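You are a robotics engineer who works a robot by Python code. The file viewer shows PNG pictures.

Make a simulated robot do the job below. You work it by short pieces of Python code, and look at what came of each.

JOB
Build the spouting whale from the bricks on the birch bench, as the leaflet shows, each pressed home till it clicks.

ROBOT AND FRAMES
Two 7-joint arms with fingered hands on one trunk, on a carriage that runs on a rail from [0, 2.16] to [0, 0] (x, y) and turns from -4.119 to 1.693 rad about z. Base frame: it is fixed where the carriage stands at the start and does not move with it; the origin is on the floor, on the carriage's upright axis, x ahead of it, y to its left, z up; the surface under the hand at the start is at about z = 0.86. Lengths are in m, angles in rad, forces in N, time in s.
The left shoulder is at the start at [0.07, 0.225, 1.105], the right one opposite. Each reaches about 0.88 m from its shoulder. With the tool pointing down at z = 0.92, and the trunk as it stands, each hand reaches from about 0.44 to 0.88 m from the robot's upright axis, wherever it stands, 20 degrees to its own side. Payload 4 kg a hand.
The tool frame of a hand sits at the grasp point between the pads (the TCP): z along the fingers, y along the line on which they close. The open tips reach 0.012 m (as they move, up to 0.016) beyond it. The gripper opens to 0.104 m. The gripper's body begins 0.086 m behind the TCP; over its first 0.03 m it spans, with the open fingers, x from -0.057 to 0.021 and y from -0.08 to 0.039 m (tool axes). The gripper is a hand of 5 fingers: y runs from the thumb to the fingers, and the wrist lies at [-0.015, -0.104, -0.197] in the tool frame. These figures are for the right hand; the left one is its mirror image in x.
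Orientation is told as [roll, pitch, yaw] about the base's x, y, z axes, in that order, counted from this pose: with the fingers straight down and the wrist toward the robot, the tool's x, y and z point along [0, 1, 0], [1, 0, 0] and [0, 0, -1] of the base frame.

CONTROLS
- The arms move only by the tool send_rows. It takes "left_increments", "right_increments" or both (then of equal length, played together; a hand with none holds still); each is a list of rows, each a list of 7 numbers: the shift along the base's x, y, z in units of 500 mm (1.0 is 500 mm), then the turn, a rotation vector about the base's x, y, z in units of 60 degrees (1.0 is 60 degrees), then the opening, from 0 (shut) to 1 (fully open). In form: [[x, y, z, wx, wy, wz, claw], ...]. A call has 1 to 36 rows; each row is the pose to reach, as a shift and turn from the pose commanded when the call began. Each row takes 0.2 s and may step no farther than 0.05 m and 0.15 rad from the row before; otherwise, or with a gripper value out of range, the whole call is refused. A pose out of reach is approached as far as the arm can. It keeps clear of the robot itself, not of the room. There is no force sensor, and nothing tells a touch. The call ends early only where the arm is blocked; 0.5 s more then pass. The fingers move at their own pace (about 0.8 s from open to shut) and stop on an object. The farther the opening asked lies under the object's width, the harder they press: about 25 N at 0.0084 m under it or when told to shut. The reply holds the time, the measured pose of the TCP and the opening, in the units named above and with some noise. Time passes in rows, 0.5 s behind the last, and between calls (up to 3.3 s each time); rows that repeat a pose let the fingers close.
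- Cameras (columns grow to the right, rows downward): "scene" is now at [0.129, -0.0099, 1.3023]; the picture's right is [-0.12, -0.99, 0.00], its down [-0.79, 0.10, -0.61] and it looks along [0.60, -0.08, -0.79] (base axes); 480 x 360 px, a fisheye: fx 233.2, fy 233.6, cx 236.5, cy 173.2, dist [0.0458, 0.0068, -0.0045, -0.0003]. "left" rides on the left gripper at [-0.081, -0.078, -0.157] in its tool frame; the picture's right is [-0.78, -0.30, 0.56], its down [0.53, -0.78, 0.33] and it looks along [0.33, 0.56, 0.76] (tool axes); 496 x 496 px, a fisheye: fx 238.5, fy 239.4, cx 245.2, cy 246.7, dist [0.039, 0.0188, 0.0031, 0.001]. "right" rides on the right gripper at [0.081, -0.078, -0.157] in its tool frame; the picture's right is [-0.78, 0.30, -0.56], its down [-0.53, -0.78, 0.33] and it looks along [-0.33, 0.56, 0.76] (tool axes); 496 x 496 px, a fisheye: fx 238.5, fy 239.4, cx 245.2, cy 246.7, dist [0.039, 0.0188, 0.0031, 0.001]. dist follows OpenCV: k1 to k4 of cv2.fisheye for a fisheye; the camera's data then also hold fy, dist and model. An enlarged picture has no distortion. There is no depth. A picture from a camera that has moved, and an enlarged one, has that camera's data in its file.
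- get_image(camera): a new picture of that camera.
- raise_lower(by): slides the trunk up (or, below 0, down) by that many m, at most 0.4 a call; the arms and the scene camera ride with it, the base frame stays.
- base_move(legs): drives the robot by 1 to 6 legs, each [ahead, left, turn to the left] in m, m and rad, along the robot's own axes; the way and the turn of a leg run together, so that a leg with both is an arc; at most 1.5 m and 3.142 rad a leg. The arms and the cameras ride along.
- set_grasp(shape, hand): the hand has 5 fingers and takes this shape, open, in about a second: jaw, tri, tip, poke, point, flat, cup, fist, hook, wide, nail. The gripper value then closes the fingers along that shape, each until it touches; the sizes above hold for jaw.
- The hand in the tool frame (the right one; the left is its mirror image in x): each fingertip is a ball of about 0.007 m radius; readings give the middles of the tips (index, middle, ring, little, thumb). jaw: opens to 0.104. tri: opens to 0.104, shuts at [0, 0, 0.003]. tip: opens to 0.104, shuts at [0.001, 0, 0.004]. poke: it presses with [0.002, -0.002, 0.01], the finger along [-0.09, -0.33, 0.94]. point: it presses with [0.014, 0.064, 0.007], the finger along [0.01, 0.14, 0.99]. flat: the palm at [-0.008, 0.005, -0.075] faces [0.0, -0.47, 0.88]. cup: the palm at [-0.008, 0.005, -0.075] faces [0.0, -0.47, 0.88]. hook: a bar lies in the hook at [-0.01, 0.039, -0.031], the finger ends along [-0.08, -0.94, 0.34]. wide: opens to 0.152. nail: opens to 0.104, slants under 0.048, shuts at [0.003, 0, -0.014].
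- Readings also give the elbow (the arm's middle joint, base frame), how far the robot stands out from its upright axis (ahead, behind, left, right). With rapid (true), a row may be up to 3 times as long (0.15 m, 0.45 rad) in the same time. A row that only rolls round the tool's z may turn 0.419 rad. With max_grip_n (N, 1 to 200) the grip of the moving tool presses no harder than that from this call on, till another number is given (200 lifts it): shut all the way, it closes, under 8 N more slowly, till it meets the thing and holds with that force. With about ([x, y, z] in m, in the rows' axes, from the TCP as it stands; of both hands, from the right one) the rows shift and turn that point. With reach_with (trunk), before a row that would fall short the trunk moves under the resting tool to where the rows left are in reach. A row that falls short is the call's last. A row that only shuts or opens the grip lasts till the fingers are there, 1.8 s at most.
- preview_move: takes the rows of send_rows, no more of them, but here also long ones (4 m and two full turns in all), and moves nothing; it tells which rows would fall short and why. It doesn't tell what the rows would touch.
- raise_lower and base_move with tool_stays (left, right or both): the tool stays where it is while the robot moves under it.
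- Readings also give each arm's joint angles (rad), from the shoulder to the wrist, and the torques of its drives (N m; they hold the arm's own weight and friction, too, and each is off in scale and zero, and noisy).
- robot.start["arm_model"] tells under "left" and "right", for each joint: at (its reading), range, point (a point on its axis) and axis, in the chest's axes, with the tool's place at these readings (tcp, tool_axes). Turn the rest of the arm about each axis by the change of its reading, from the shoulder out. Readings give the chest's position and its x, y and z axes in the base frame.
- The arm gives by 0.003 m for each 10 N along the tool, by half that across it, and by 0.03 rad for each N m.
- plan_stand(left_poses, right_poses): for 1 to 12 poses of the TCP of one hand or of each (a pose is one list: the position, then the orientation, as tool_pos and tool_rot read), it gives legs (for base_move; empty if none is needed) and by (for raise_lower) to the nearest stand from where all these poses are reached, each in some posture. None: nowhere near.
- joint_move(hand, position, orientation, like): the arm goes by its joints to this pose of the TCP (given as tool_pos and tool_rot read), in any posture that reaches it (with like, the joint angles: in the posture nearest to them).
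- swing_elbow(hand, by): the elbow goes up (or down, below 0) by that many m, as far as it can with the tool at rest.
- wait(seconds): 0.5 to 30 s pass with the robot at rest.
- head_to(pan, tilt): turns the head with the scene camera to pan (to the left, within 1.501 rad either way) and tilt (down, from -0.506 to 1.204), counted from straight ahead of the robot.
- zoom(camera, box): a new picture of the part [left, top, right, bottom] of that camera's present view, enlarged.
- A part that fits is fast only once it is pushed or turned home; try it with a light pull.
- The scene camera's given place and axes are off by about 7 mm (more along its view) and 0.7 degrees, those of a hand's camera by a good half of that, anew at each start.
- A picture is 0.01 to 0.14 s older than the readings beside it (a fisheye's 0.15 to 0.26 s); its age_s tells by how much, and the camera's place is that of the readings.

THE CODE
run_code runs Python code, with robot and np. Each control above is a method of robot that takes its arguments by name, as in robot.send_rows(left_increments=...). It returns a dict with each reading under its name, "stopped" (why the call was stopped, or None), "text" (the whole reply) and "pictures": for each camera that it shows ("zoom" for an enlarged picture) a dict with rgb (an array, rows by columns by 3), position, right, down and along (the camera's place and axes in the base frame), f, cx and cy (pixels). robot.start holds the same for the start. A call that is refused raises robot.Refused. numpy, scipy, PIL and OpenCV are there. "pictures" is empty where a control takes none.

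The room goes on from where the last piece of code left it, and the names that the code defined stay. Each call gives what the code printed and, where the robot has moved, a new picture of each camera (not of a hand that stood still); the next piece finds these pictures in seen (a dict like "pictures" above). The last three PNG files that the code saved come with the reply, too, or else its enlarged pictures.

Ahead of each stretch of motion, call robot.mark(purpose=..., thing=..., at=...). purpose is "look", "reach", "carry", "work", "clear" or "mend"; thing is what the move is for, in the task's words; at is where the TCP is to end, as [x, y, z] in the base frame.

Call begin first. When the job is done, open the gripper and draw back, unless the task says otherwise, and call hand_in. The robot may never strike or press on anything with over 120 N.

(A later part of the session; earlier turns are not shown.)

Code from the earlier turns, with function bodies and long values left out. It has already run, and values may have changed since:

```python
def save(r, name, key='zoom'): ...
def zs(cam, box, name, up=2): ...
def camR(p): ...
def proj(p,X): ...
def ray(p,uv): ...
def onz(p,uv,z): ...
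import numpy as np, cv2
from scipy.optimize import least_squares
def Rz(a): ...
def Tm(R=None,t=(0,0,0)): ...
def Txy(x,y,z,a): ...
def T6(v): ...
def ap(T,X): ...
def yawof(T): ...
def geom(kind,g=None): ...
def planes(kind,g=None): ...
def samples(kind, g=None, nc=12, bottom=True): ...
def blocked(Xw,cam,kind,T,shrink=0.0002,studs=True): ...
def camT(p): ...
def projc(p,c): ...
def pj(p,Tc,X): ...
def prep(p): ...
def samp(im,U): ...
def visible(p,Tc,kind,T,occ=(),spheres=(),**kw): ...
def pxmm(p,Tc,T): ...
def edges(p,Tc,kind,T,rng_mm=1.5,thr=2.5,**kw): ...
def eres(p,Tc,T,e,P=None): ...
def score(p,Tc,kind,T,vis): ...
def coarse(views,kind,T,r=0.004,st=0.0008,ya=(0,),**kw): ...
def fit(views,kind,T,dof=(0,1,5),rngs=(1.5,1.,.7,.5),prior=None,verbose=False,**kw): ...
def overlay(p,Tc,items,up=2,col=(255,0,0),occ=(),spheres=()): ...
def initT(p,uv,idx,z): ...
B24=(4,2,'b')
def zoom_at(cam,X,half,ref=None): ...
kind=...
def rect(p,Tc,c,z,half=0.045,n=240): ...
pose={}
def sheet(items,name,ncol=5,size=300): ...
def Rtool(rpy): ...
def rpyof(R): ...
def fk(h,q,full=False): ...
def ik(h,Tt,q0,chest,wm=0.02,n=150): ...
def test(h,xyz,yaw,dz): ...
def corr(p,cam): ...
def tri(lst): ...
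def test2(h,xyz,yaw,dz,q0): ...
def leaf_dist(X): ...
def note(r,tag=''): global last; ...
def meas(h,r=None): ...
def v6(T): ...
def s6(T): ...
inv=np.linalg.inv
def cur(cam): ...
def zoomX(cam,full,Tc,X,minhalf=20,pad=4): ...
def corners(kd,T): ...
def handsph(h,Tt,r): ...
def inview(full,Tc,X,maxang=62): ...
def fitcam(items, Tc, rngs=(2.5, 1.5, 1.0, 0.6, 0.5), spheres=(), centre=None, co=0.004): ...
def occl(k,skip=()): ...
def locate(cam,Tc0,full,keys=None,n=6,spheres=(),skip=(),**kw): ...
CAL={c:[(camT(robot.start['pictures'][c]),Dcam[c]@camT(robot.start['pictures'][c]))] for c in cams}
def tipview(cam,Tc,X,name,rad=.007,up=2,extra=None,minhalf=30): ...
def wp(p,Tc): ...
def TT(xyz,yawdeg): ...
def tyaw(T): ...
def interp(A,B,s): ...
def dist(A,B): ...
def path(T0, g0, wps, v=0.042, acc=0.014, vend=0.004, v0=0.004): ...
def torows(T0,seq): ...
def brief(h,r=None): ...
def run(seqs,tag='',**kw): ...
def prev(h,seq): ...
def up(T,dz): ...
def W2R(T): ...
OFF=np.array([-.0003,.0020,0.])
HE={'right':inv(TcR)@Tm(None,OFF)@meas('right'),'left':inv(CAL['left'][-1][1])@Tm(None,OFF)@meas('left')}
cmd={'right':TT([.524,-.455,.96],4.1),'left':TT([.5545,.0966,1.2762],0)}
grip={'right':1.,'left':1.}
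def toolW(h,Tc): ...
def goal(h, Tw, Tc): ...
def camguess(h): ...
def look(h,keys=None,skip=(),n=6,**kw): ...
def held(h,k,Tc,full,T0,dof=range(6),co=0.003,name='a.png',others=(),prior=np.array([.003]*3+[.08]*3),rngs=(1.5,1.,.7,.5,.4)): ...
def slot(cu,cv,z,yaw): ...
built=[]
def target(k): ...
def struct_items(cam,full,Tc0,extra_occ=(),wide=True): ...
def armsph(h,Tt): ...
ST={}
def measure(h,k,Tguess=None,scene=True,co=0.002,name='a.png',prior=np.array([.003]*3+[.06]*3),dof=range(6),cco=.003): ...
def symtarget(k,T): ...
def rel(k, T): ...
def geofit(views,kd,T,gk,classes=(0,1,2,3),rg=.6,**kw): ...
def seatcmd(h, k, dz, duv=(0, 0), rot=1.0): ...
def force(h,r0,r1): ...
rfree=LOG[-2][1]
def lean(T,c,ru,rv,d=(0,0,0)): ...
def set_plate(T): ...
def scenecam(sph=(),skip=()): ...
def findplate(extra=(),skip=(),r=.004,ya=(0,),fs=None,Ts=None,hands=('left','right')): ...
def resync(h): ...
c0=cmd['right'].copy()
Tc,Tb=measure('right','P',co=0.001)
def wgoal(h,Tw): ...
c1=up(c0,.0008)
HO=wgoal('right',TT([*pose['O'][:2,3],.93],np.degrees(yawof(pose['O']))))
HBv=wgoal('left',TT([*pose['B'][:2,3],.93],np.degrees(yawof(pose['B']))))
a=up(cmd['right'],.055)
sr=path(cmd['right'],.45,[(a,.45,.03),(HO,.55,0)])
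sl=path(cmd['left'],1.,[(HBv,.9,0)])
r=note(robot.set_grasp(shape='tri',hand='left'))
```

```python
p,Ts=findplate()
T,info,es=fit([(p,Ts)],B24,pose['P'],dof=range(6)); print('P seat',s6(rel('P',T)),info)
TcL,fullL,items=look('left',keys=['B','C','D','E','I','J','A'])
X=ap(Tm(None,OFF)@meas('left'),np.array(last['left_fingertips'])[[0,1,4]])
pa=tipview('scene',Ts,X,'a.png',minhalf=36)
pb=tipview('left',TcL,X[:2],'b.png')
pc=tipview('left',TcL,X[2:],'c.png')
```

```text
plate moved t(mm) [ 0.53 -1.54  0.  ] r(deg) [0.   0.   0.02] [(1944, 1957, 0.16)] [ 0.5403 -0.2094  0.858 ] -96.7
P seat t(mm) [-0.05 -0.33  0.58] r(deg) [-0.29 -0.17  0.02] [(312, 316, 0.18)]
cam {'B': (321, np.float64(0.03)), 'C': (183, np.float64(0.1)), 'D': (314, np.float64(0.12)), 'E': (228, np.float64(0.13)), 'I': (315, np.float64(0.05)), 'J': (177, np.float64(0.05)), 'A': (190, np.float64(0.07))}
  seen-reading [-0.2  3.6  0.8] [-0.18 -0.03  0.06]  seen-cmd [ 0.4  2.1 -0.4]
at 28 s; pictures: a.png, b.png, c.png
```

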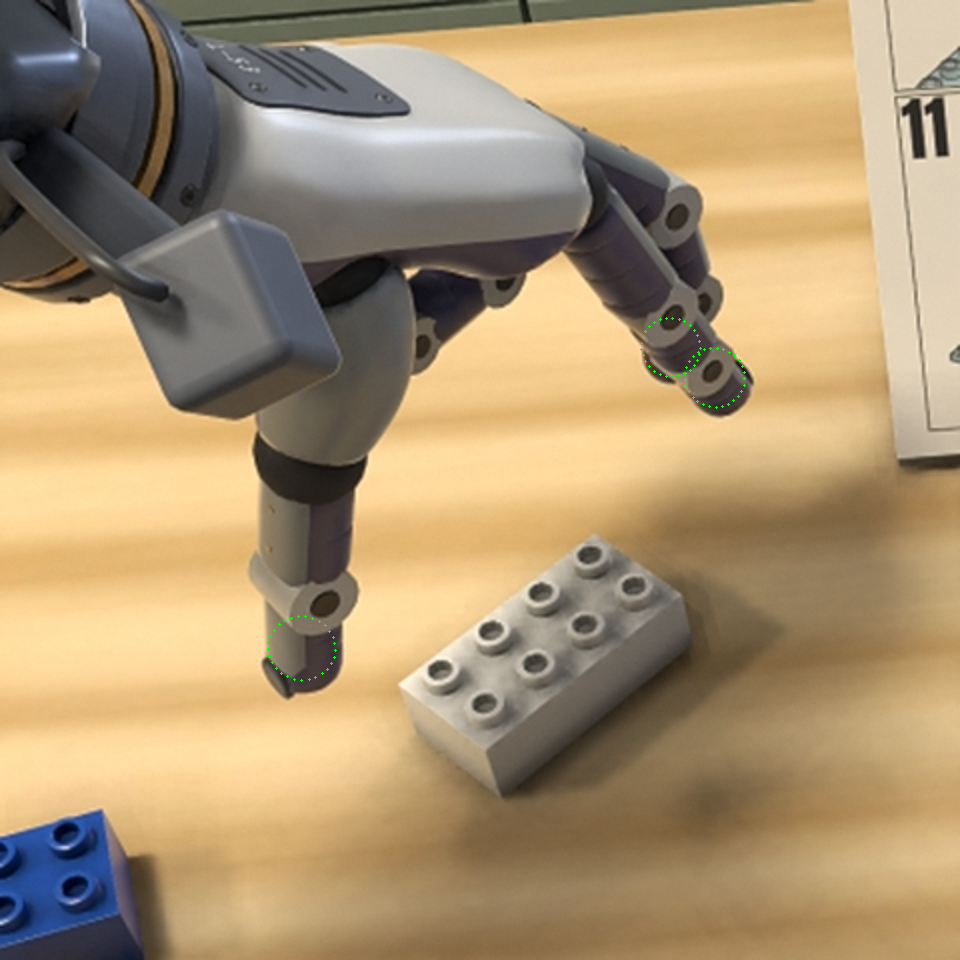

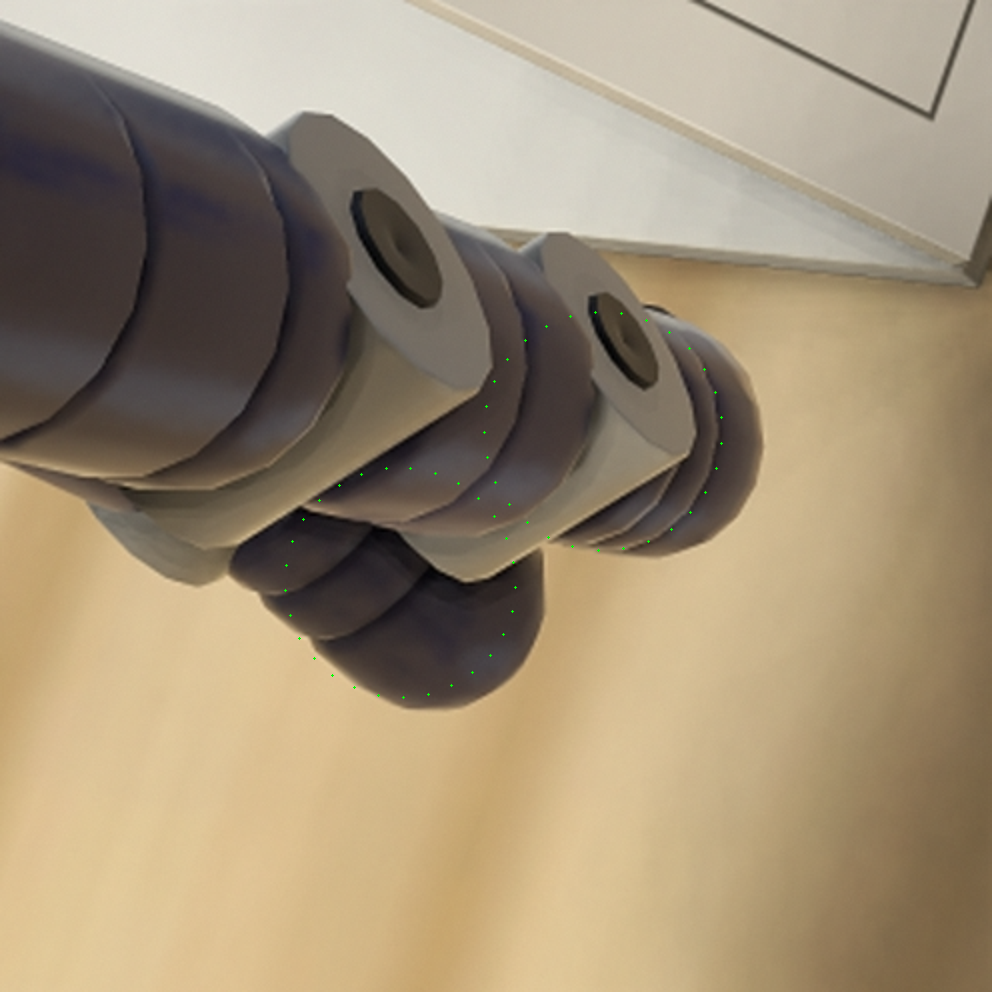

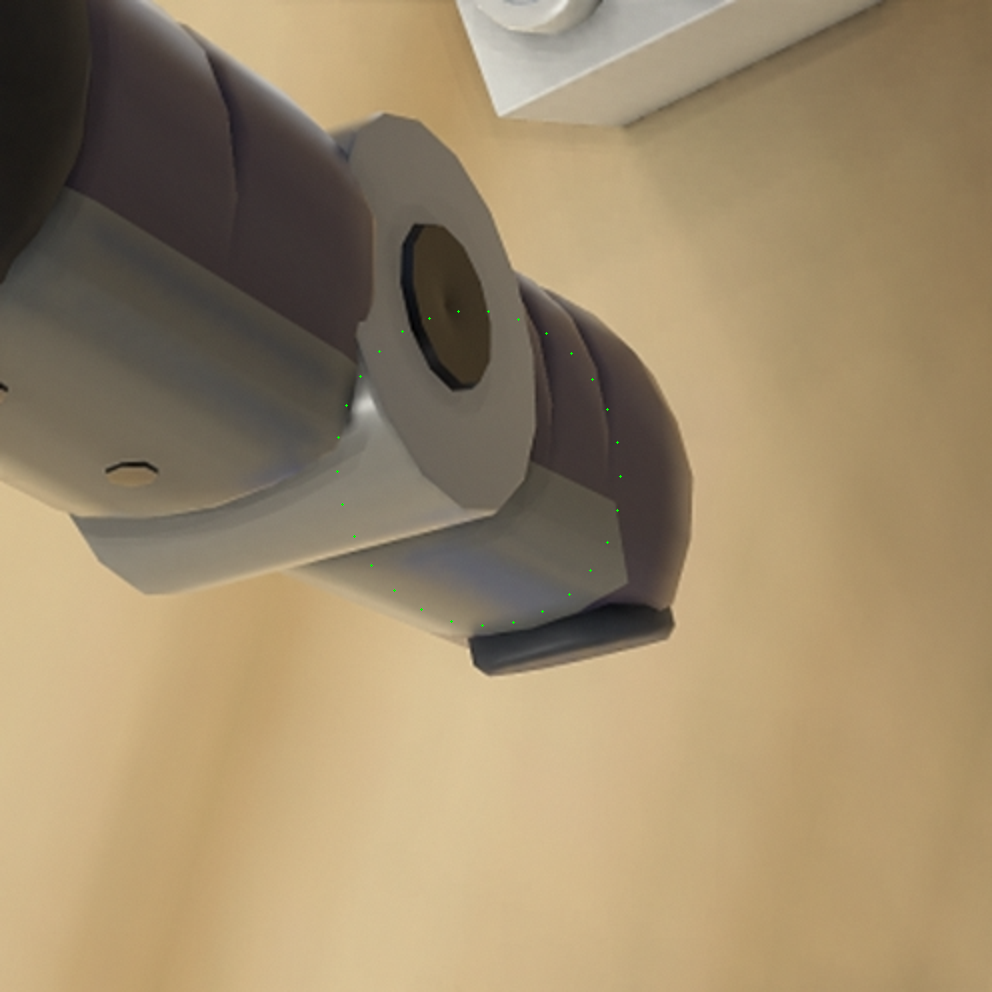

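```python
sc=wp(pa,Ts)
Xl=np.array([tri([(sc,np.array(a)/2-.5),(wp(p,TcL),np.array(b)/2-.5)]) for a,p,b in (((719,384),pb,(645,440)),((673,353),pb,(427,591)),((304,655),pc,(534,488)))])
print('world',(Xl-X)*1000); print('tool',(Xl-X)@meas('left')[:3,:3]*1000)
for h in('right','left'):
    for c in CAL[h]:
        if len(c)==4: print(h,np.round(c[2][:3,3],3),round(tyaw(c[2])),'mount',s6(inv(c[2])@c[0]),'err',s6(inv(c[0])@c[1]))
        else: print(h,'err',s6(inv(c[0])@c[1]))
```

```text
world [[-0.9412 -0.6218 -1.9324]
 [-0.557  -0.2077 -1.5824]
 [-4.4177 -1.2261  2.8139]]
tool [[-1.1032 -0.1841  1.9379]
 [-0.5417 -0.2265  1.5851]
 [-4.0869 -2.1052 -2.7935]]
right err t(mm) [ 0.57 -2.61  2.18] r(deg) [-0.03  0.22 -0.04]
right err t(mm) [ 1.13 -4.03  2.73] r(deg) [0.29 0.45 0.09]
right [ 0.526 -0.454  0.876] 4 mount t(mm) [  82.18  -78.24 -157.46] r(deg) [-38.52  38.48 143.58] err t(mm) [ 1.63 -3.41  2.78] r(deg) [-0.18  0.21 -0.05]
right [ 0.55  -0.228  0.894] -6 mount t(mm) [  83.54  -78.05 -157.41] r(deg) [-38.56  38.55 143.7 ] err t(mm) [ 1.47 -1.98  4.37] r(deg) [-0.14  0.22 -0.16]
right [ 0.55  -0.228  0.894] -5 mount t(mm) [  83.53  -77.83 -157.57] r(deg) [-38.51  38.47 143.8 ] err t(mm) [ 2.11 -2.52  3.84] r(deg) [-0.09  0.25 -0.08]
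right [ 0.548 -0.227  0.888] -6 mount t(mm) [  81.95  -76.76 -156.95] r(deg) [-38.75  38.35 143.64] err t(mm) [ 1.46 -3.64  1.57] r(deg) [-0.08  0.19 -0.1 ]
right [ 0.549 -0.227  0.888] -6 mount t(mm) [  81.85  -76.75 -157.05] r(deg) [-38.74  38.36 143.65] err t(mm) [ 0.85 -3.37  2.18] r(deg) [-0.09  0.18 -0.09]
right [ 0.549 -0.225  0.886] -6 mount t(mm) [  81.05  -76.57 -157.31] r(deg) [-38.7   38.65 143.56] err t(mm) [ 0.62 -2.1   2.46] r(deg) [0.01 0.34 0.02]
right [ 0.55  -0.224  0.884] -6 mount t(mm) [  81.41  -78.92 -157.57] r(deg) [-38.8   38.54 143.51] err t(mm) [ 2.16 -3.74  3.67] r(deg) [-0.18  0.16  0.1 ]
right [ 0.551 -0.224  0.882] -6 mount t(mm) [  80.35  -79.52 -156.37] r(deg) [-38.76  38.62 143.58] err t(mm) [ 1.37 -4.15  2.56] r(deg) [-0.17  0.24  0.05]
right [ 0.552 -0.224  0.882] -6 mount t(mm) [  80.98  -78.92 -155.88] r(deg) [-38.62  38.52 143.68] err t(mm) [ 1.88 -3.28  2.17] r(deg) [-0.08  0.37  0.02]
right [ 0.551 -0.224  0.882] -6 mount t(mm) [  79.48  -77.74 -157.39] r(deg) [-38.52  38.52 143.72] err t(mm) [-1.01 -3.98  3.33] r(deg) [-0.36  0.74 -0.33]
right [ 0.551 -0.224  0.882] -6 mount t(mm) [  81.11  -77.7  -157.22] r(deg) [-38.67  38.66 143.6 ] err t(mm) [ 1.94 -1.6   3.37] r(deg) [-0.09  0.26  0.14]
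right [ 0.558 -0.225  0.882] -6 mount t(mm) [  82.31  -79.25 -155.99] r(deg) [-38.92  38.52 143.64] err t(mm) [-2.13 -2.58 -0.04] r(deg) [0.4  0.46 0.33]
right [ 0.558 -0.225  0.882] -6 mount t(mm) [  81.76  -80.   -156.63] r(deg) [-39.04  38.71 143.61] err t(mm) [ 3.04 -5.53  4.86] r(deg) [-0.2  -0.11 -0.13]
right [ 0.557 -0.226  0.882] -6 mount t(mm) [  80.2   -78.8  -156.39] r(deg) [-38.64  38.53 143.73] err t(mm) [ 1.84 -5.9   3.89] r(deg) [ 0.08  0.14 -0.03]
right [ 0.557 -0.226  0.884] -6 mount t(mm) [  82.1   -78.68 -157.6 ] r(deg) [-38.75  38.6  143.62] err t(mm) [-3.07 -5.33  6.07] r(deg) [-0.48  1.12 -0.71]
left err t(mm) [2.51 5.74 3.66] r(deg) [-0.35 -0.1   0.08]
left err t(mm) [1.55 3.59 4.54] r(deg) [-0.52  0.01  0.15]
left [0.594 0.097 0.929] -47 mount t(mm) [ -79.26  -78.92 -157.91] r(deg) [ -38.6   -38.44 -143.61] err t(mm) [4.02 3.64 3.22] r(deg) [-0.38  0.01 -0.06]
at 28 s; pictures: none, as the robot has not moved
```

```python
c=CAL['right'][6]; HE['right']=inv(c[1])@Tm(None,OFF+[-.0002,0,0])@c[2]
ST['HEr0']=HE['right'].copy()
HE['left']=inv(TcL)@Tm(None,OFF+[-.0003,0,-.0006])@meas('left')
lib6=r'''
def graspT(k,rel_yaw,z,dx=0.,dy=0.,xoff=0.):
    # tool pose in my world: closing line at part yaw + rel_yaw; dx,dy in the part's axes; xoff along the tool's x
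    T=TT(ap(pose[k],[dx,dy,z])[0],np.degrees(yawof(pose[k]))+rel_yaw); return T@Tm(None,(-xoff,0,0))
def grab(h,k,Tg,Tc,gopen,thing,gclose=0.,**kw):
    Tcmd=goal(h,Tg,Tc); bias=meas(h)[:3,3]-toolW(h,Tc)[:3,3]
    hgt=cmd[h][2,3]-Tcmd[2,3]
    seq=path(cmd[h],grip[h],[(up(Tcmd,min(.028,hgt*.6)),gopen,.012),(Tcmd,gopen,0)],acc=.012,vend=.002)
    robot.mark(purpose='reach',thing=thing,at=Tcmd[:3,3].tolist())
    r=run({h:seq},'down '+k)
    if r['stopped']: return
    e=Tg[:3,3]-(meas(h)[:3,3]-bias); print(' left to go',np.round(e*1000,1))
    e=np.where(abs(e)>.0005,e*.8,0); T2=Tm(None,e)@cmd[h]
    r=run({h:[(T2,gopen*.9),(T2,gclose)]},'close '+k,**kw)
def inhand(h,k,name='a.png',keys=None,skip=()):
    full=cur(h); Tc0=camguess(h); sph=handsph(h,Tc0@HE[h],last)
    if keys is None:
        ks=[j for j in pose if j!=k and j not in built and j not in skip and inview(full,Tc0,pose[j][:3,3],70)[0] and len(visible(full,Tc0,kind[j],pose[j],spheres=sph)[0])>100]
        ks.sort(key=lambda j:np.linalg.norm(pose[j][:3,3]-Tc0[:3,3])); keys=ks[:5]
    Tc,full,items=look(h,keys=keys,skip=(k,))
    T,p=held(h,k,Tc,full,pose[k],name=name)
    print(' in tool',s6(inv(toolW(h,Tc))@T),' moved',s6(inv(pose[k])@T))
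    ST[h,'inh']=inv(Tc)@T; ST[h,'Tc']=Tc; ST[h,'Tb']=T
def carry(h,k,thing,tool_yaw,lift=.04,hover=.010,via=None,top=None,other=None,g=0.):
    Tb=ST[h,'Tb']; Tt=toolW(h,ST[h,'Tc']); I=inv(Tt)@Tb; t=target(k); kd=kind[k]
    opts=[0] if kd[2]=='s' else ([0,180] if kd[0]!=kd[1] else [0,90,180,270])
    Ts=[up(t@Txy(0,0,0,np.radians(a)),hover)@inv(I) for a in opts]
    Tw=min(Ts,key=lambda T:abs((tyaw(T)-tool_yaw+180)%360-180)); Th=wgoal(h,Tw)
    print('hover',Th[:3,3],np.round(np.degrees(rpyof(Th[:3,:3])),1))
    zt=max(cmd[h][2,3]+lift,Th[2,3]+.02) if top is None else top
    a=up(cmd[h],lift); b=Th.copy(); b[2,3]=zt
    w=[(a,g,.03)]+([(x,g,.05) for x in via] if via else [])+[(b,g,.018),(Th,g,0)]
    seq=path(cmd[h],g,w,vend=.002); seq+=[seq[-1]]
    return seq
def go(seqs,purpose,thing,tag='',check=True):
    h=list(seqs)[0]
    if check:
        for hh,s in seqs.items():
            st=max(1,int(np.ceil(len(s)/36))); s2=s[::-1][::st][::-1]
            r=robot.preview_move(**{hh+'_increments':torows(cmd[hh],s2)})
            if 'every row is in reach' not in r['text']: print('PREVIEW',hh,r['text']); raise RuntimeError('not in reach')
    robot.mark(purpose=purpose,thing=thing,at=seqs[h][-1][0][:3,3].tolist())
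    return run(seqs,tag)
'''
open('lib6.py','w').write(lib6); exec(lib6)
grab('left','B',graspT('B',0,.0175,xoff=.0004),TcL,.78,'white 2x4 brick')
inhand('left','B')
```

```text
left t 29.9 pos [0.5929 0.0996 0.876 ] yaw -47.0 meas-cmd [-0.2  0.2 -1.3] [ 0.04 -0.04  0.08] w 0.0828 stop None
   q [1.058, 0.672, -1.237, 1.627, 1.122, -0.946, 0.079] tau [15.34, -0.46, 7.38, 2.48, -0.05, 0.67, 0.0] chest 1.2056
   tips [[-7.8, 47.6, 4.0], [9.1, 47.6, 3.6], [-0.1, -47.7, 3.5]]
 left to go [ 0.8 -1.6  0.1]
left t 31.3 pos [0.5951 0.0981 0.8761] yaw -47.0 meas-cmd [ 1.4 -0.  -1.2] [ 0.04 -0.04  0.08] w 0.0615 stop None
   q [1.058, 0.667, -1.237, 1.623, 1.122, -0.944, 0.079] tau [15.78, -0.33, 7.44, 2.32, -0.06, 0.64, -0.05] chest 1.2056
   tips [[-9.2, 34.1, 4.5], [9.0, 33.9, 3.6], [0.4, -40.9, 2.6]]
cam {'E': (209, np.float64(0.1)), 'C': (174, np.float64(0.06)), 'I': (293, np.float64(0.04)), 'J': (166, np.float64(0.07)), 'A': (176, np.float64(0.05))}
  seen-reading [-1.5  2.1 -0.7] [-0.01 -0.17 -0.13]  seen-cmd [-0.1  2.  -1.9]
held B [(249, 274, 0.21)] pos [0.5909 0.1027 0.858 ] rpy [  0.17  -0.14 -46.57]
 in tool t(mm) [-0.44 -3.74 17.34] r(deg) [127.8  126.46   0.3 ]  moved t(mm) [-3.47 -0.19  0.05] r(deg) [ 0.17 -0.14  0.56]
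at 31 s; pictures: scene, left, a.png
```

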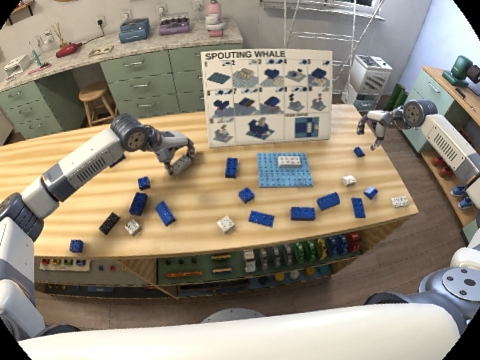

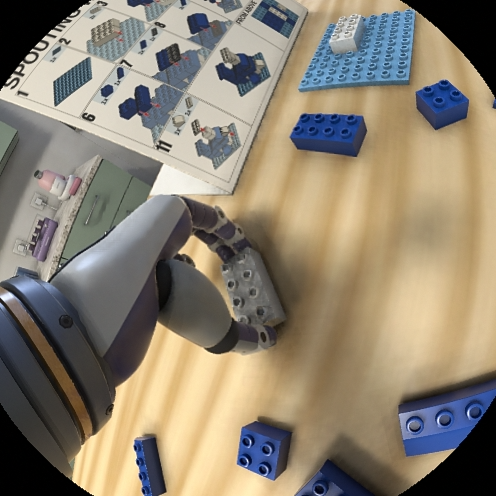

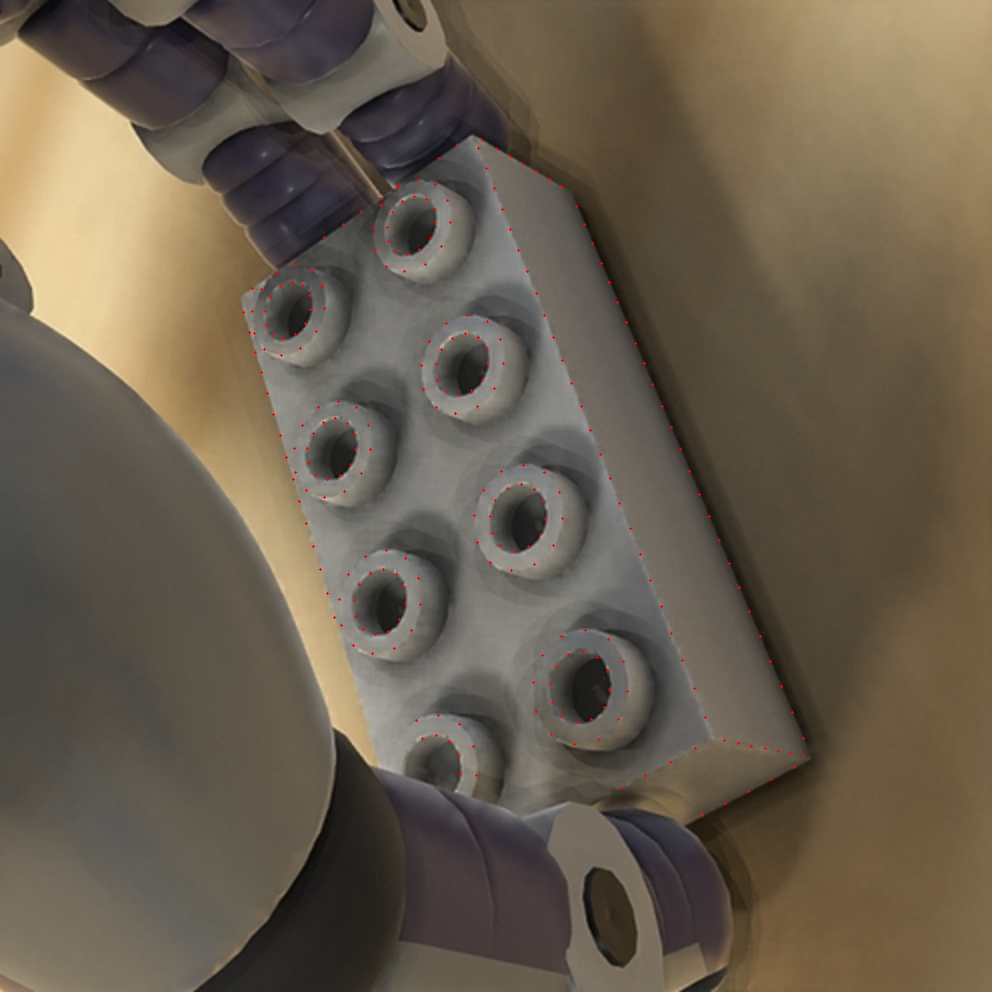

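```python
src=open('lib6.py').read().replace("top=None,other=None,g=0.):","top=None,other=None,g=0.,duv=(0,0)):").replace("I=inv(Tt)@Tb; t=target(k); kd=kind[k]","I=inv(Tt)@Tb; t=Tm(None,pose['PL'][:3,:3]@[duv[0],duv[1],0])@target(k); kd=kind[k]")
open('lib6.py','w').write(src); exec(src)
seq=carry('left','B','white 2x4 brick',-96.6,lift=.05,hover=.009,duv=(0,-.0035))
r=go({'left':seq},'carry','white 2x4 brick','carry B'); rfree=last
Tc,Tb=measure('left','B')
```

```text
hover [ 0.5192 -0.2288  0.8907] [  0.3   0.  -97.3]
left t 34.5 pos [ 0.5199 -0.2299  0.8913] yaw -97.2 meas-cmd [ 0.7 -1.1  0.6] [-0.03 -0.12  0.07] w 0.0553 stop None
   q [1.264, -0.162, -1.463, 0.955, 1.635, -0.997, -0.721] tau [17.07, -4.76, 6.76, 2.57, 0.39, 0.58, -0.07] chest 1.2082
   tips [[-8.8, 33.4, 3.9], [9.4, 33.2, 4.2], [-0.5, -38.9, 3.6]]
cam [(1188, 0.05), (19, 0.05)] seen-reading [ 0.6  2.6 -1.3] [ 0.06 -0.08 -0.09]
 hand view  [(245, 267, 0.19)] t(mm) [ 1.39 -2.19  8.55] r(deg) [ 0.07 -0.15  0.18]
 both views [(246, 269, 0.32), (275, 288, 0.32)] t(mm) [ 1.25 -2.3   8.82] r(deg) [ 0.08 -0.02  0.24]
 moved in hand t(mm) [ 0.91 -0.45  0.58] r(deg) [-0.11 -0.08  0.26]
at 34 s; pictures: scene, left, a.png
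```

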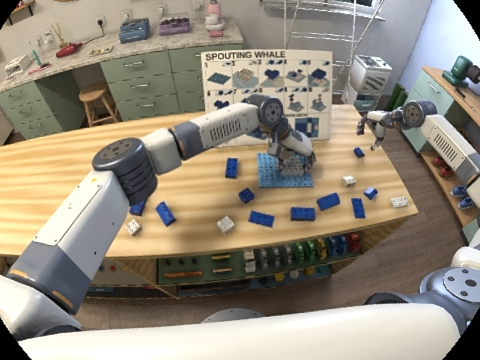

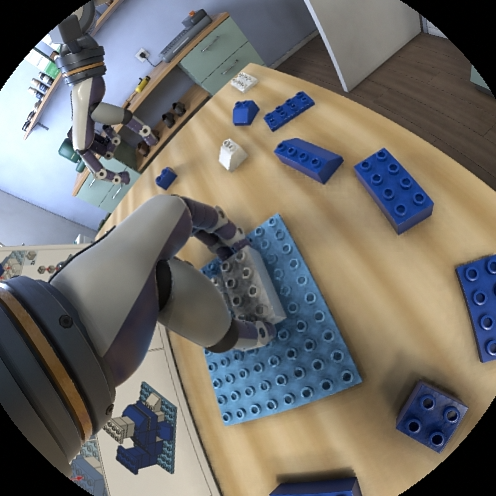

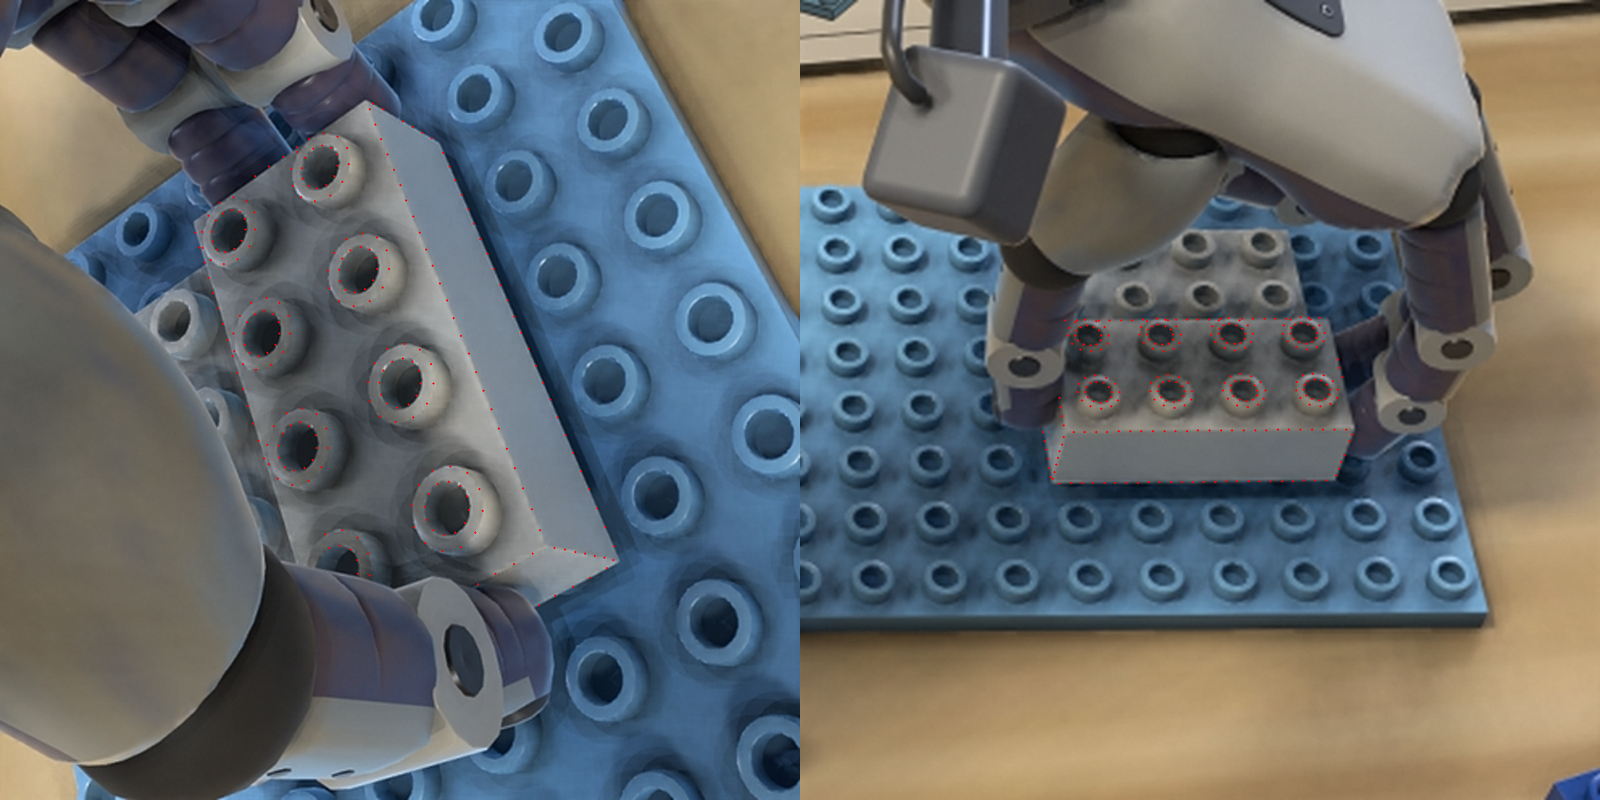

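```python
def align(h,k,thing,z=.0054,duv=(0,0),**kw):
    T1=seatcmd(h,k,z,duv,**kw); c0=cmd[h]
    robot.mark(purpose='carry',thing=thing,at=T1[:3,3].tolist())
    mid=interp(c0,T1,.85); mid[2,3]=(c0[2,3]+T1[2,3])/2
    return run({h:[(mid,grip[h]),(T1,grip[h]),(T1,grip[h])]},'align '+k)
r=align('left','B','white 2x4 brick'); rfree=last
Tc,Tb=measure('left','B',co=0)
```

```text
left t 35.1 pos [ 0.5238 -0.2271  0.8879] yaw -97.2 meas-cmd [2.1 0.7 0.6] [-0.06 -0.19  0.31] w 0.0553 stop None
   q [1.26, -0.162, -1.459, 0.942, 1.637, -0.998, -0.735] tau [16.85, -5.24, 5.85, 1.81, 0.43, 0.56, -0.21] chest 1.2082
   tips [[-8.8, 33.4, 3.9], [9.4, 33.2, 4.2], [-0.5, -38.9, 3.6]]
cam [(1171, 0.05), (40, 0.11)] seen-reading [-1.6  0.3  0.1] [ 0.04 -0.09 -0.08]
 hand view  [(245, 267, 0.19)] t(mm) [ 0.67 -0.55  6.61] r(deg) [ 0.1  -0.13  0.23]
 both views [(248, 271, 0.25), (271, 290, 0.23)] t(mm) [ 0.31 -0.79  7.05] r(deg) [0.06 0.12 0.35]
 moved in hand t(mm) [-0.21 -0.11  0.18] r(deg) [-0.04  0.16  0.1 ]
at 35 s; pictures: scene, a.png
```

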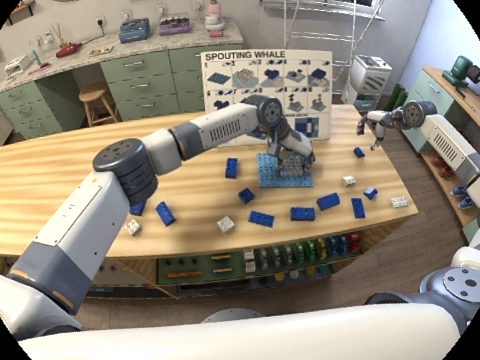

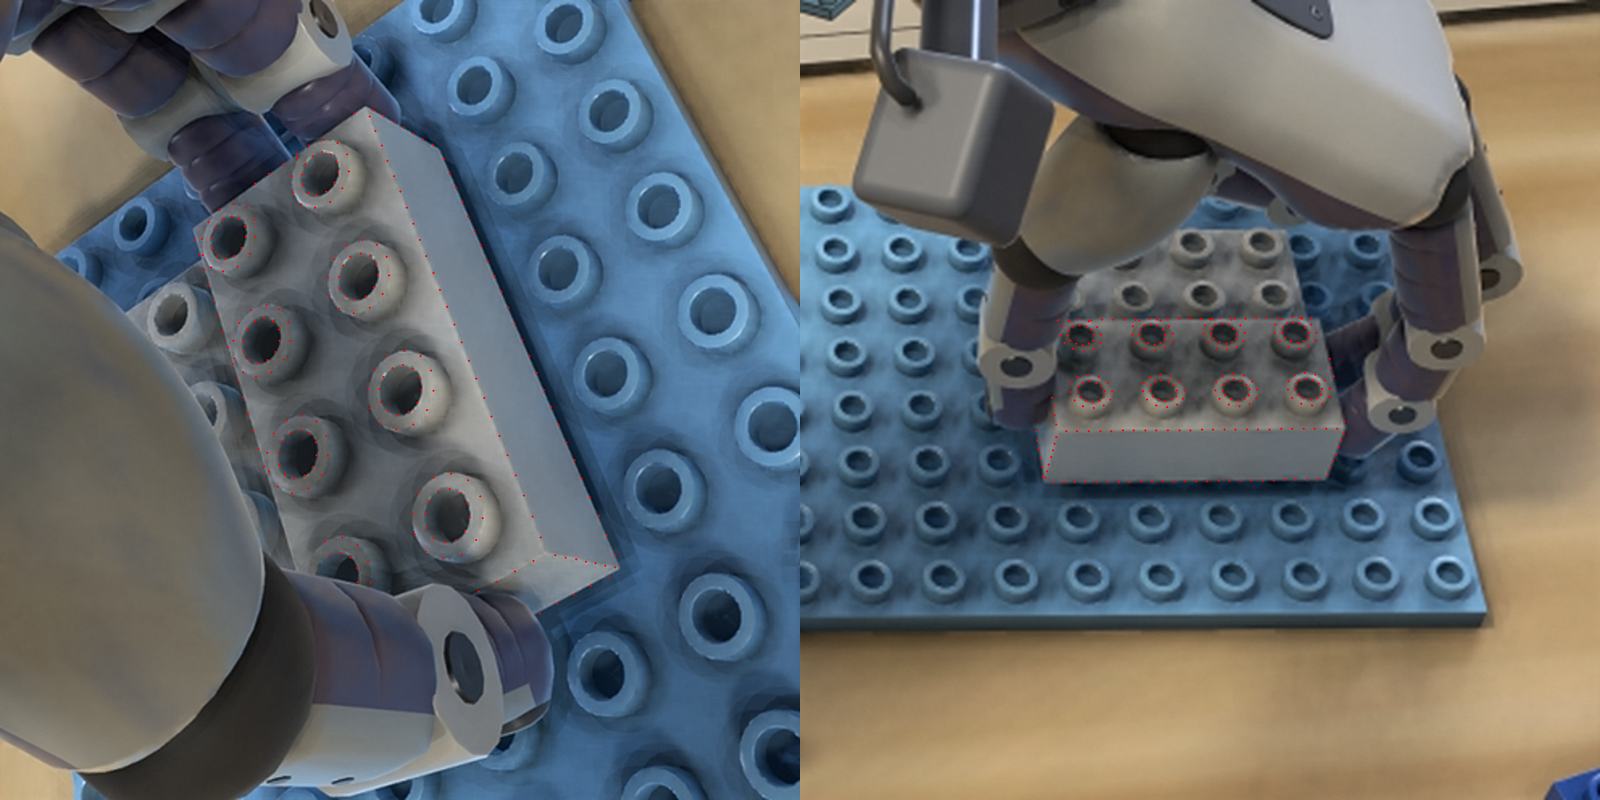

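```python
r=note(robot.wait(seconds=0.5)); brief('left'); rfree=last
Tc,Tb=measure('left','B',co=0)
```

```text
left t 35.6 pos [ 0.5238 -0.2272  0.8877] yaw -97.2 meas-cmd [2.1 0.6 0.4] [-0.06 -0.19  0.31] w 0.0553 stop None
   q [1.258, -0.162, -1.459, 0.942, 1.637, -0.998, -0.735] tau [16.65, -5.02, 5.84, 1.81, 0.5, 0.47, 0.04] chest 1.2082
   tips [[-8.8, 33.4, 3.9], [9.4, 33.2, 4.2], [-0.5, -38.9, 3.6]]
cam [(1181, 0.05), (40, 0.11)] seen-reading [-1.2  0.5 -1.3] [ 0.02 -0.07 -0.06]
 hand view  [(247, 267, 0.18)] t(mm) [ 0.55 -0.12  4.92] r(deg) [ 0.08 -0.16  0.24]
 both views [(249, 269, 0.22), (271, 288, 0.24)] t(mm) [ 0.43 -0.2   5.12] r(deg) [ 0.1  -0.07  0.29]
 moved in hand t(mm) [ 0.27  0.17 -0.27] r(deg) [ 0.07 -0.16 -0.08]
at 36 s; pictures: scene, a.png
```

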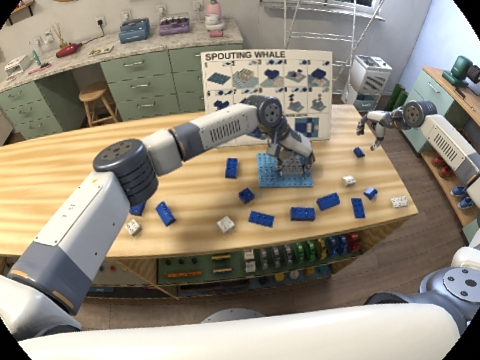

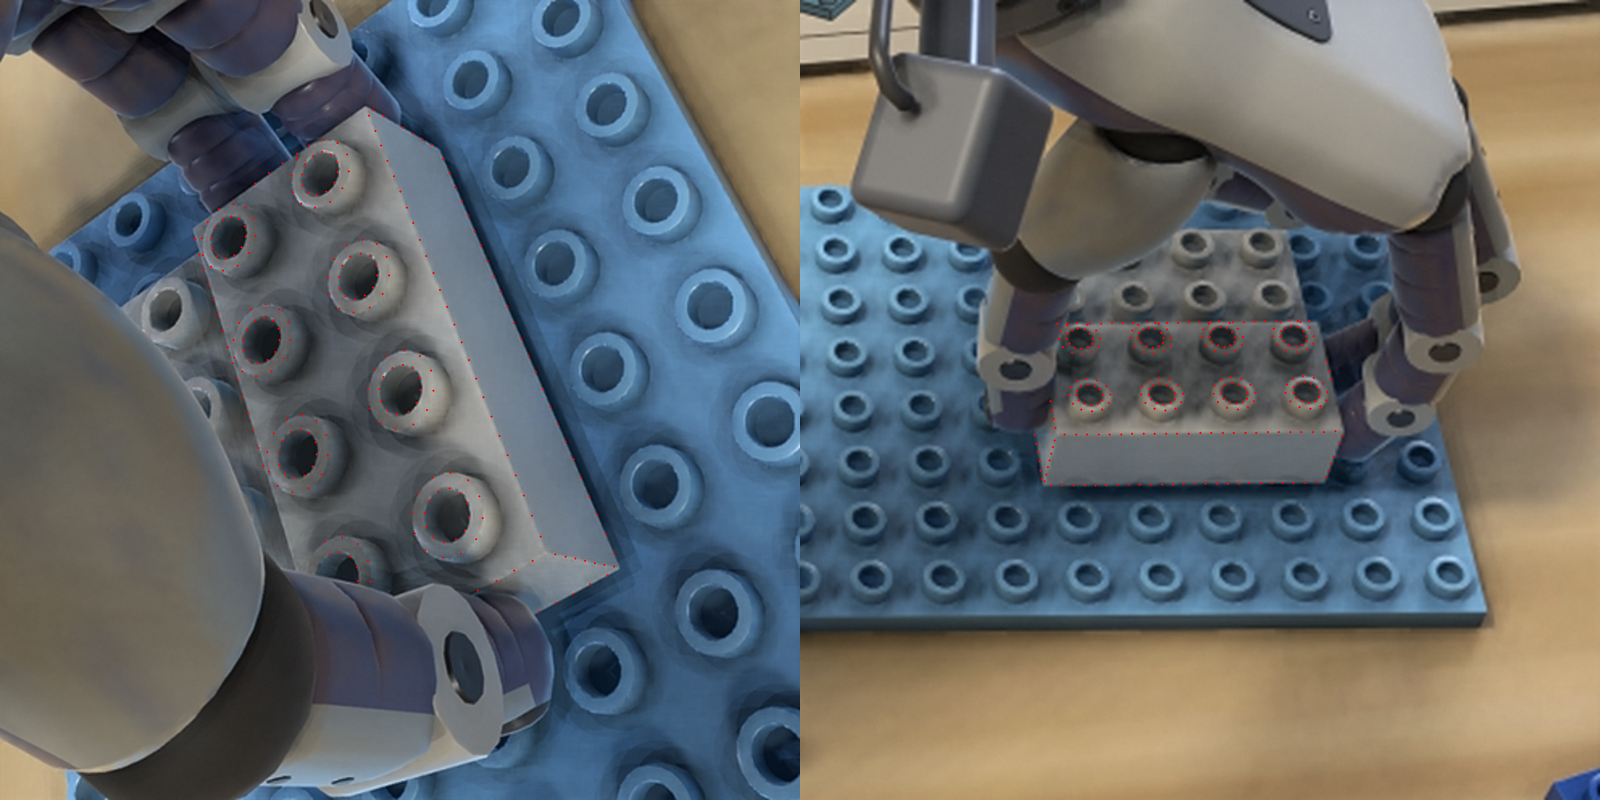

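```python
T0=seatcmd('left','B',0)
robot.mark(purpose='work',thing='white 2x4 brick',at=T0[:3,3].tolist())
r=run({'left':[(up(T0,z),0) for z in (.004,.002,-.001,-.005,-.010,-.015,-.019,-.021,-.021)]},'press B')
print(force('left',rfree,last))
Tc,Tb=measure('left','B',co=0.001)
```

```text
left t 37.5 pos [ 0.5218 -0.229   0.8807] yaw -97.6 meas-cmd [-0.1 -1.5 19.5] [-0.3  -0.21  0.25] w 0.0529 stop None
   q [1.258, -0.183, -1.48, 0.897, 1.672, -0.983, -0.771] tau [1.18, -3.06, -6.09, -2.45, -1.56, -1.56, -0.4] chest 1.2068
   tips [[-7.9, 30.9, 3.9], [9.2, 31.3, 2.7], [0.1, -40.7, 2.9]]
[ 1.   3.1 35.3]
cam [(1158, 0.05), (28, 0.08)] seen-reading [-0.8  0.2 -0.1] [-0.17 -0.1  -0.03]
 hand view  [(143, 252, 0.8)] t(mm) [ 1.5   0.09 -0.4 ] r(deg) [ 0.38  0.56 -0.41]
 both views [(148, 254, 0.73), (127, 285, 0.98)] t(mm) [ 0.4  -0.64  1.51] r(deg) [ 0.88  1.02 -0.04]
 moved in hand t(mm) [-2.41  0.86  2.24] r(deg) [ 0.79  1.45 -0.02]
at 38 s; pictures: scene, left, a.png
```

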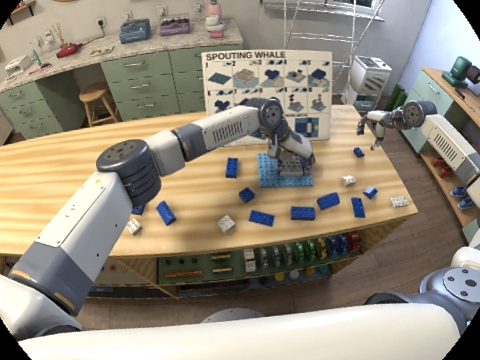

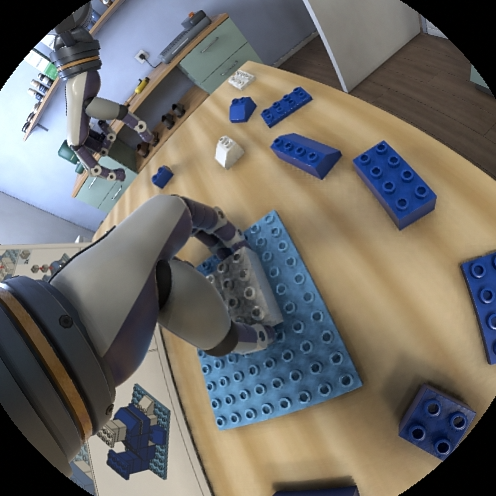

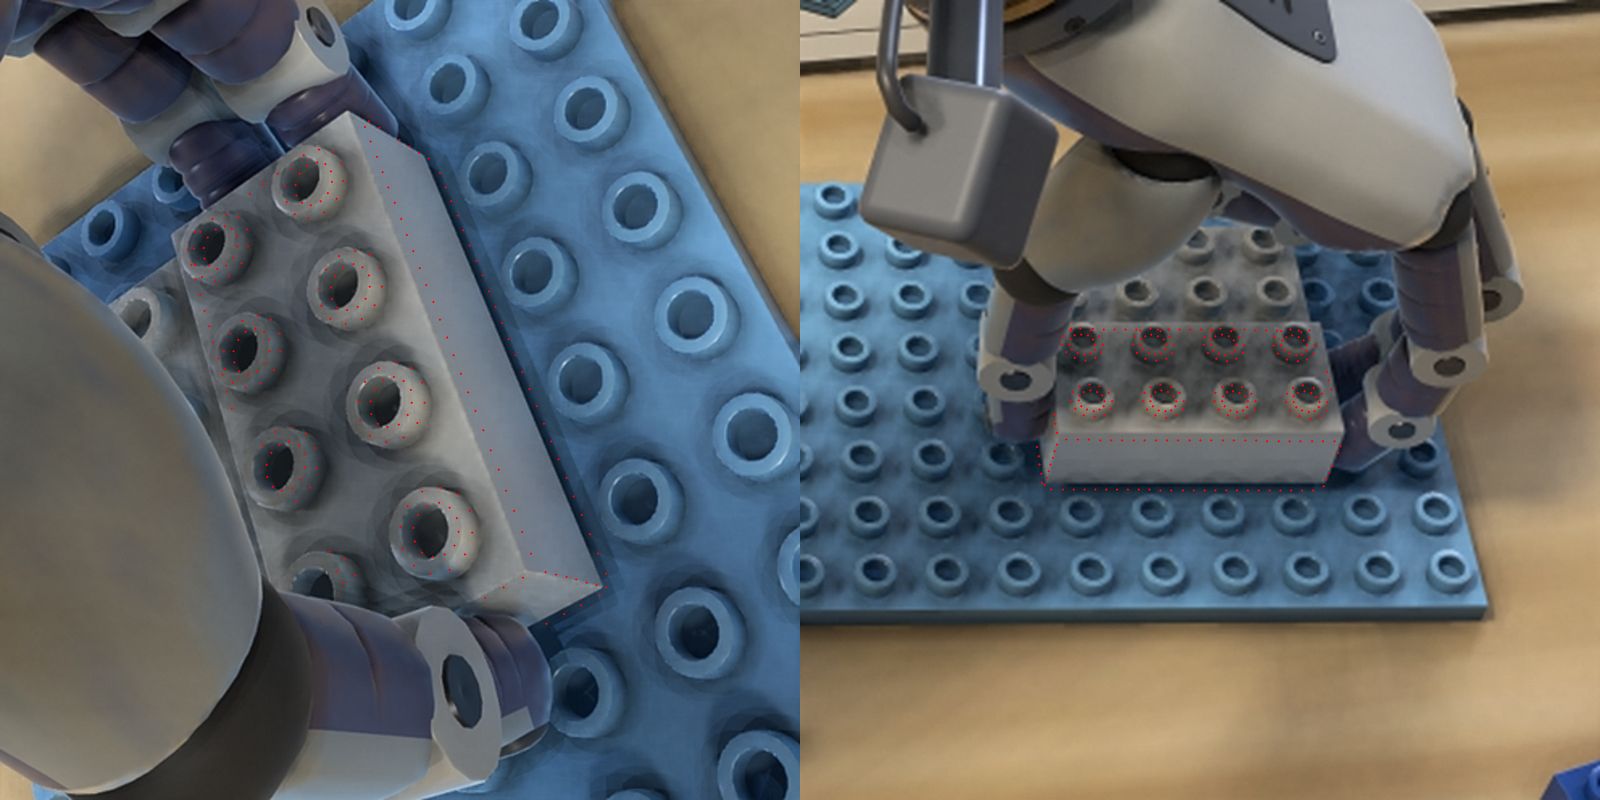

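```python
def seatguess(h,k,views,sph,zs=np.arange(-.0005,.0061,.0005)):
    occ=[(kind[j],pose[j]) for j in built]; t=symtarget(k,ST[h,'Tb']); best=(-9,None)
    vs=[visible(p,Tq,kind[k],up(t,.002),occ=occ,spheres=sph) for p,Tq in views]
    for z in zs:
        for ru in (-3,0,3):
            for rv in (-3,0,3):
                T=up(lean(t,t[:3,3],ru,rv),z); s=sum(score(p,Tq,kind[k],T,v) for (p,Tq),v in zip(views,vs) if len(v[0]))
                if s>best[0]: best=(s,T)
    return best[1]
Tg=seatguess('left','B',ST['views'],handsph('left',toolW('left',Tc),last)); print(s6(rel('B',Tg)))
Tc,Tb=measure('left','B',Tguess=Tg,co=0.001)
print(s6(inv(toolW('left',Tc))@Tb))
```

```text
t(mm) [0.  0.  4.5] r(deg) [ 3. -0. -0.]
cam [(1158, 0.05), (21, 0.08)] seen-reading [-0.8  0.2 -0.1] [-0.17 -0.1  -0.03]
 hand view  [(219, 248, 0.19)] t(mm) [ 0.61 -0.56  3.93] r(deg) [ 0.49 -0.04 -0.19]
 both views [(222, 250, 0.25), (270, 288, 0.23)] t(mm) [ 0.43 -0.66  4.21] r(deg) [ 0.56  0.11 -0.14]
 moved in hand t(mm) [-0.02  0.03  2.7 ] r(deg) [-0.32 -0.91 -0.1 ]
t(mm) [ 0.02 -5.15 11.93] r(deg) [-127.84 -126.17   -0.38]
at 38 s; pictures: a.png
```

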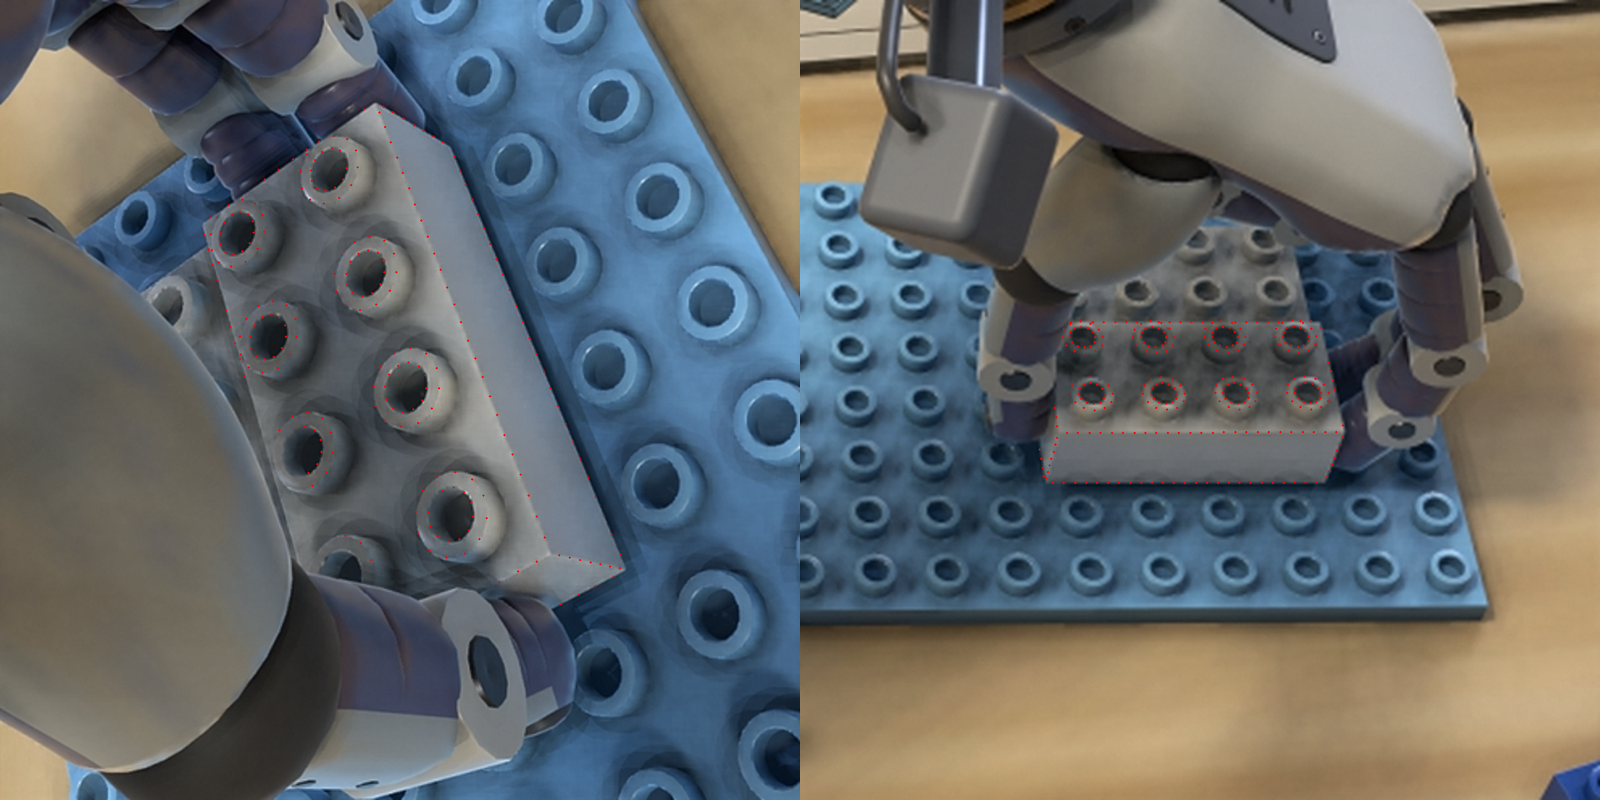

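```python
def sh(T,du,dv,dz): return Tm(None,pose['PL'][:3,:3]@np.array([du,dv,dz],float))@T
robot.mark(purpose='mend',thing='white 2x4 brick',at=T0[:3,3].tolist())
seq=[(up(T0,z),0) for z in (-.014,-.007,-.002)]+[(sh(T0,-.0002,.0006,-.0015),0),(sh(T0,-.0004,.0012,-.0015),0)]
r=run({'left':seq},'slide B'); r=note(robot.wait(seconds=.5))
print(force('left',rfree,last))
p,Ts=findplate(extra=[(B24,Tb)],skip=('B',),r=.002)
Tc,Tb=measure('left','B',co=0.001)
print(s6(inv(toolW('left',Tc))@Tb))
```

```text
left t 38.9 pos [ 0.523  -0.2292  0.8831] yaw -97.7 meas-cmd [-0.2 -2.   2.4] [-0.3   0.26  0.14] w 0.0524 stop None
   q [1.26, -0.176, -1.471, 0.909, 1.67, -0.997, -0.768] tau [15.98, -3.89, 5.07, 0.78, 0.01, 0.42, -0.14] chest 1.207
   tips [[-7.9, 31.8, 4.1], [7.6, 31.6, 2.2], [0.1, -40.7, 2.9]]
[-1.2 -1.2  1.8]
plate moved t(mm) [0.28 0.35 0.  ] r(deg) [ 0.    0.   -0.31] [(937, 1000, 0.2)] [ 0.5406 -0.2097  0.858 ] -97.02
cam [(1166, 0.05), (30, 0.09)] seen-reading [-0.5  1.2 -1.9] [ 0.1  -0.15 -0.02]
 hand view  [(231, 256, 0.18)] t(mm) [0.02 0.11 3.2 ] r(deg) [-0.3   0.17  0.02]
 both views [(233, 256, 0.22), (270, 289, 0.26)] t(mm) [-0.13  0.03  3.47] r(deg) [-0.23  0.29  0.06]
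 moved in hand t(mm) [ 0.7  -0.38 -1.26] r(deg) [-0.35 -0.05  0.11]
t(mm) [-0.34 -4.45 13.19] r(deg) [-128.16 -126.24   -0.72]
at 39 s; pictures: scene, a.png
```

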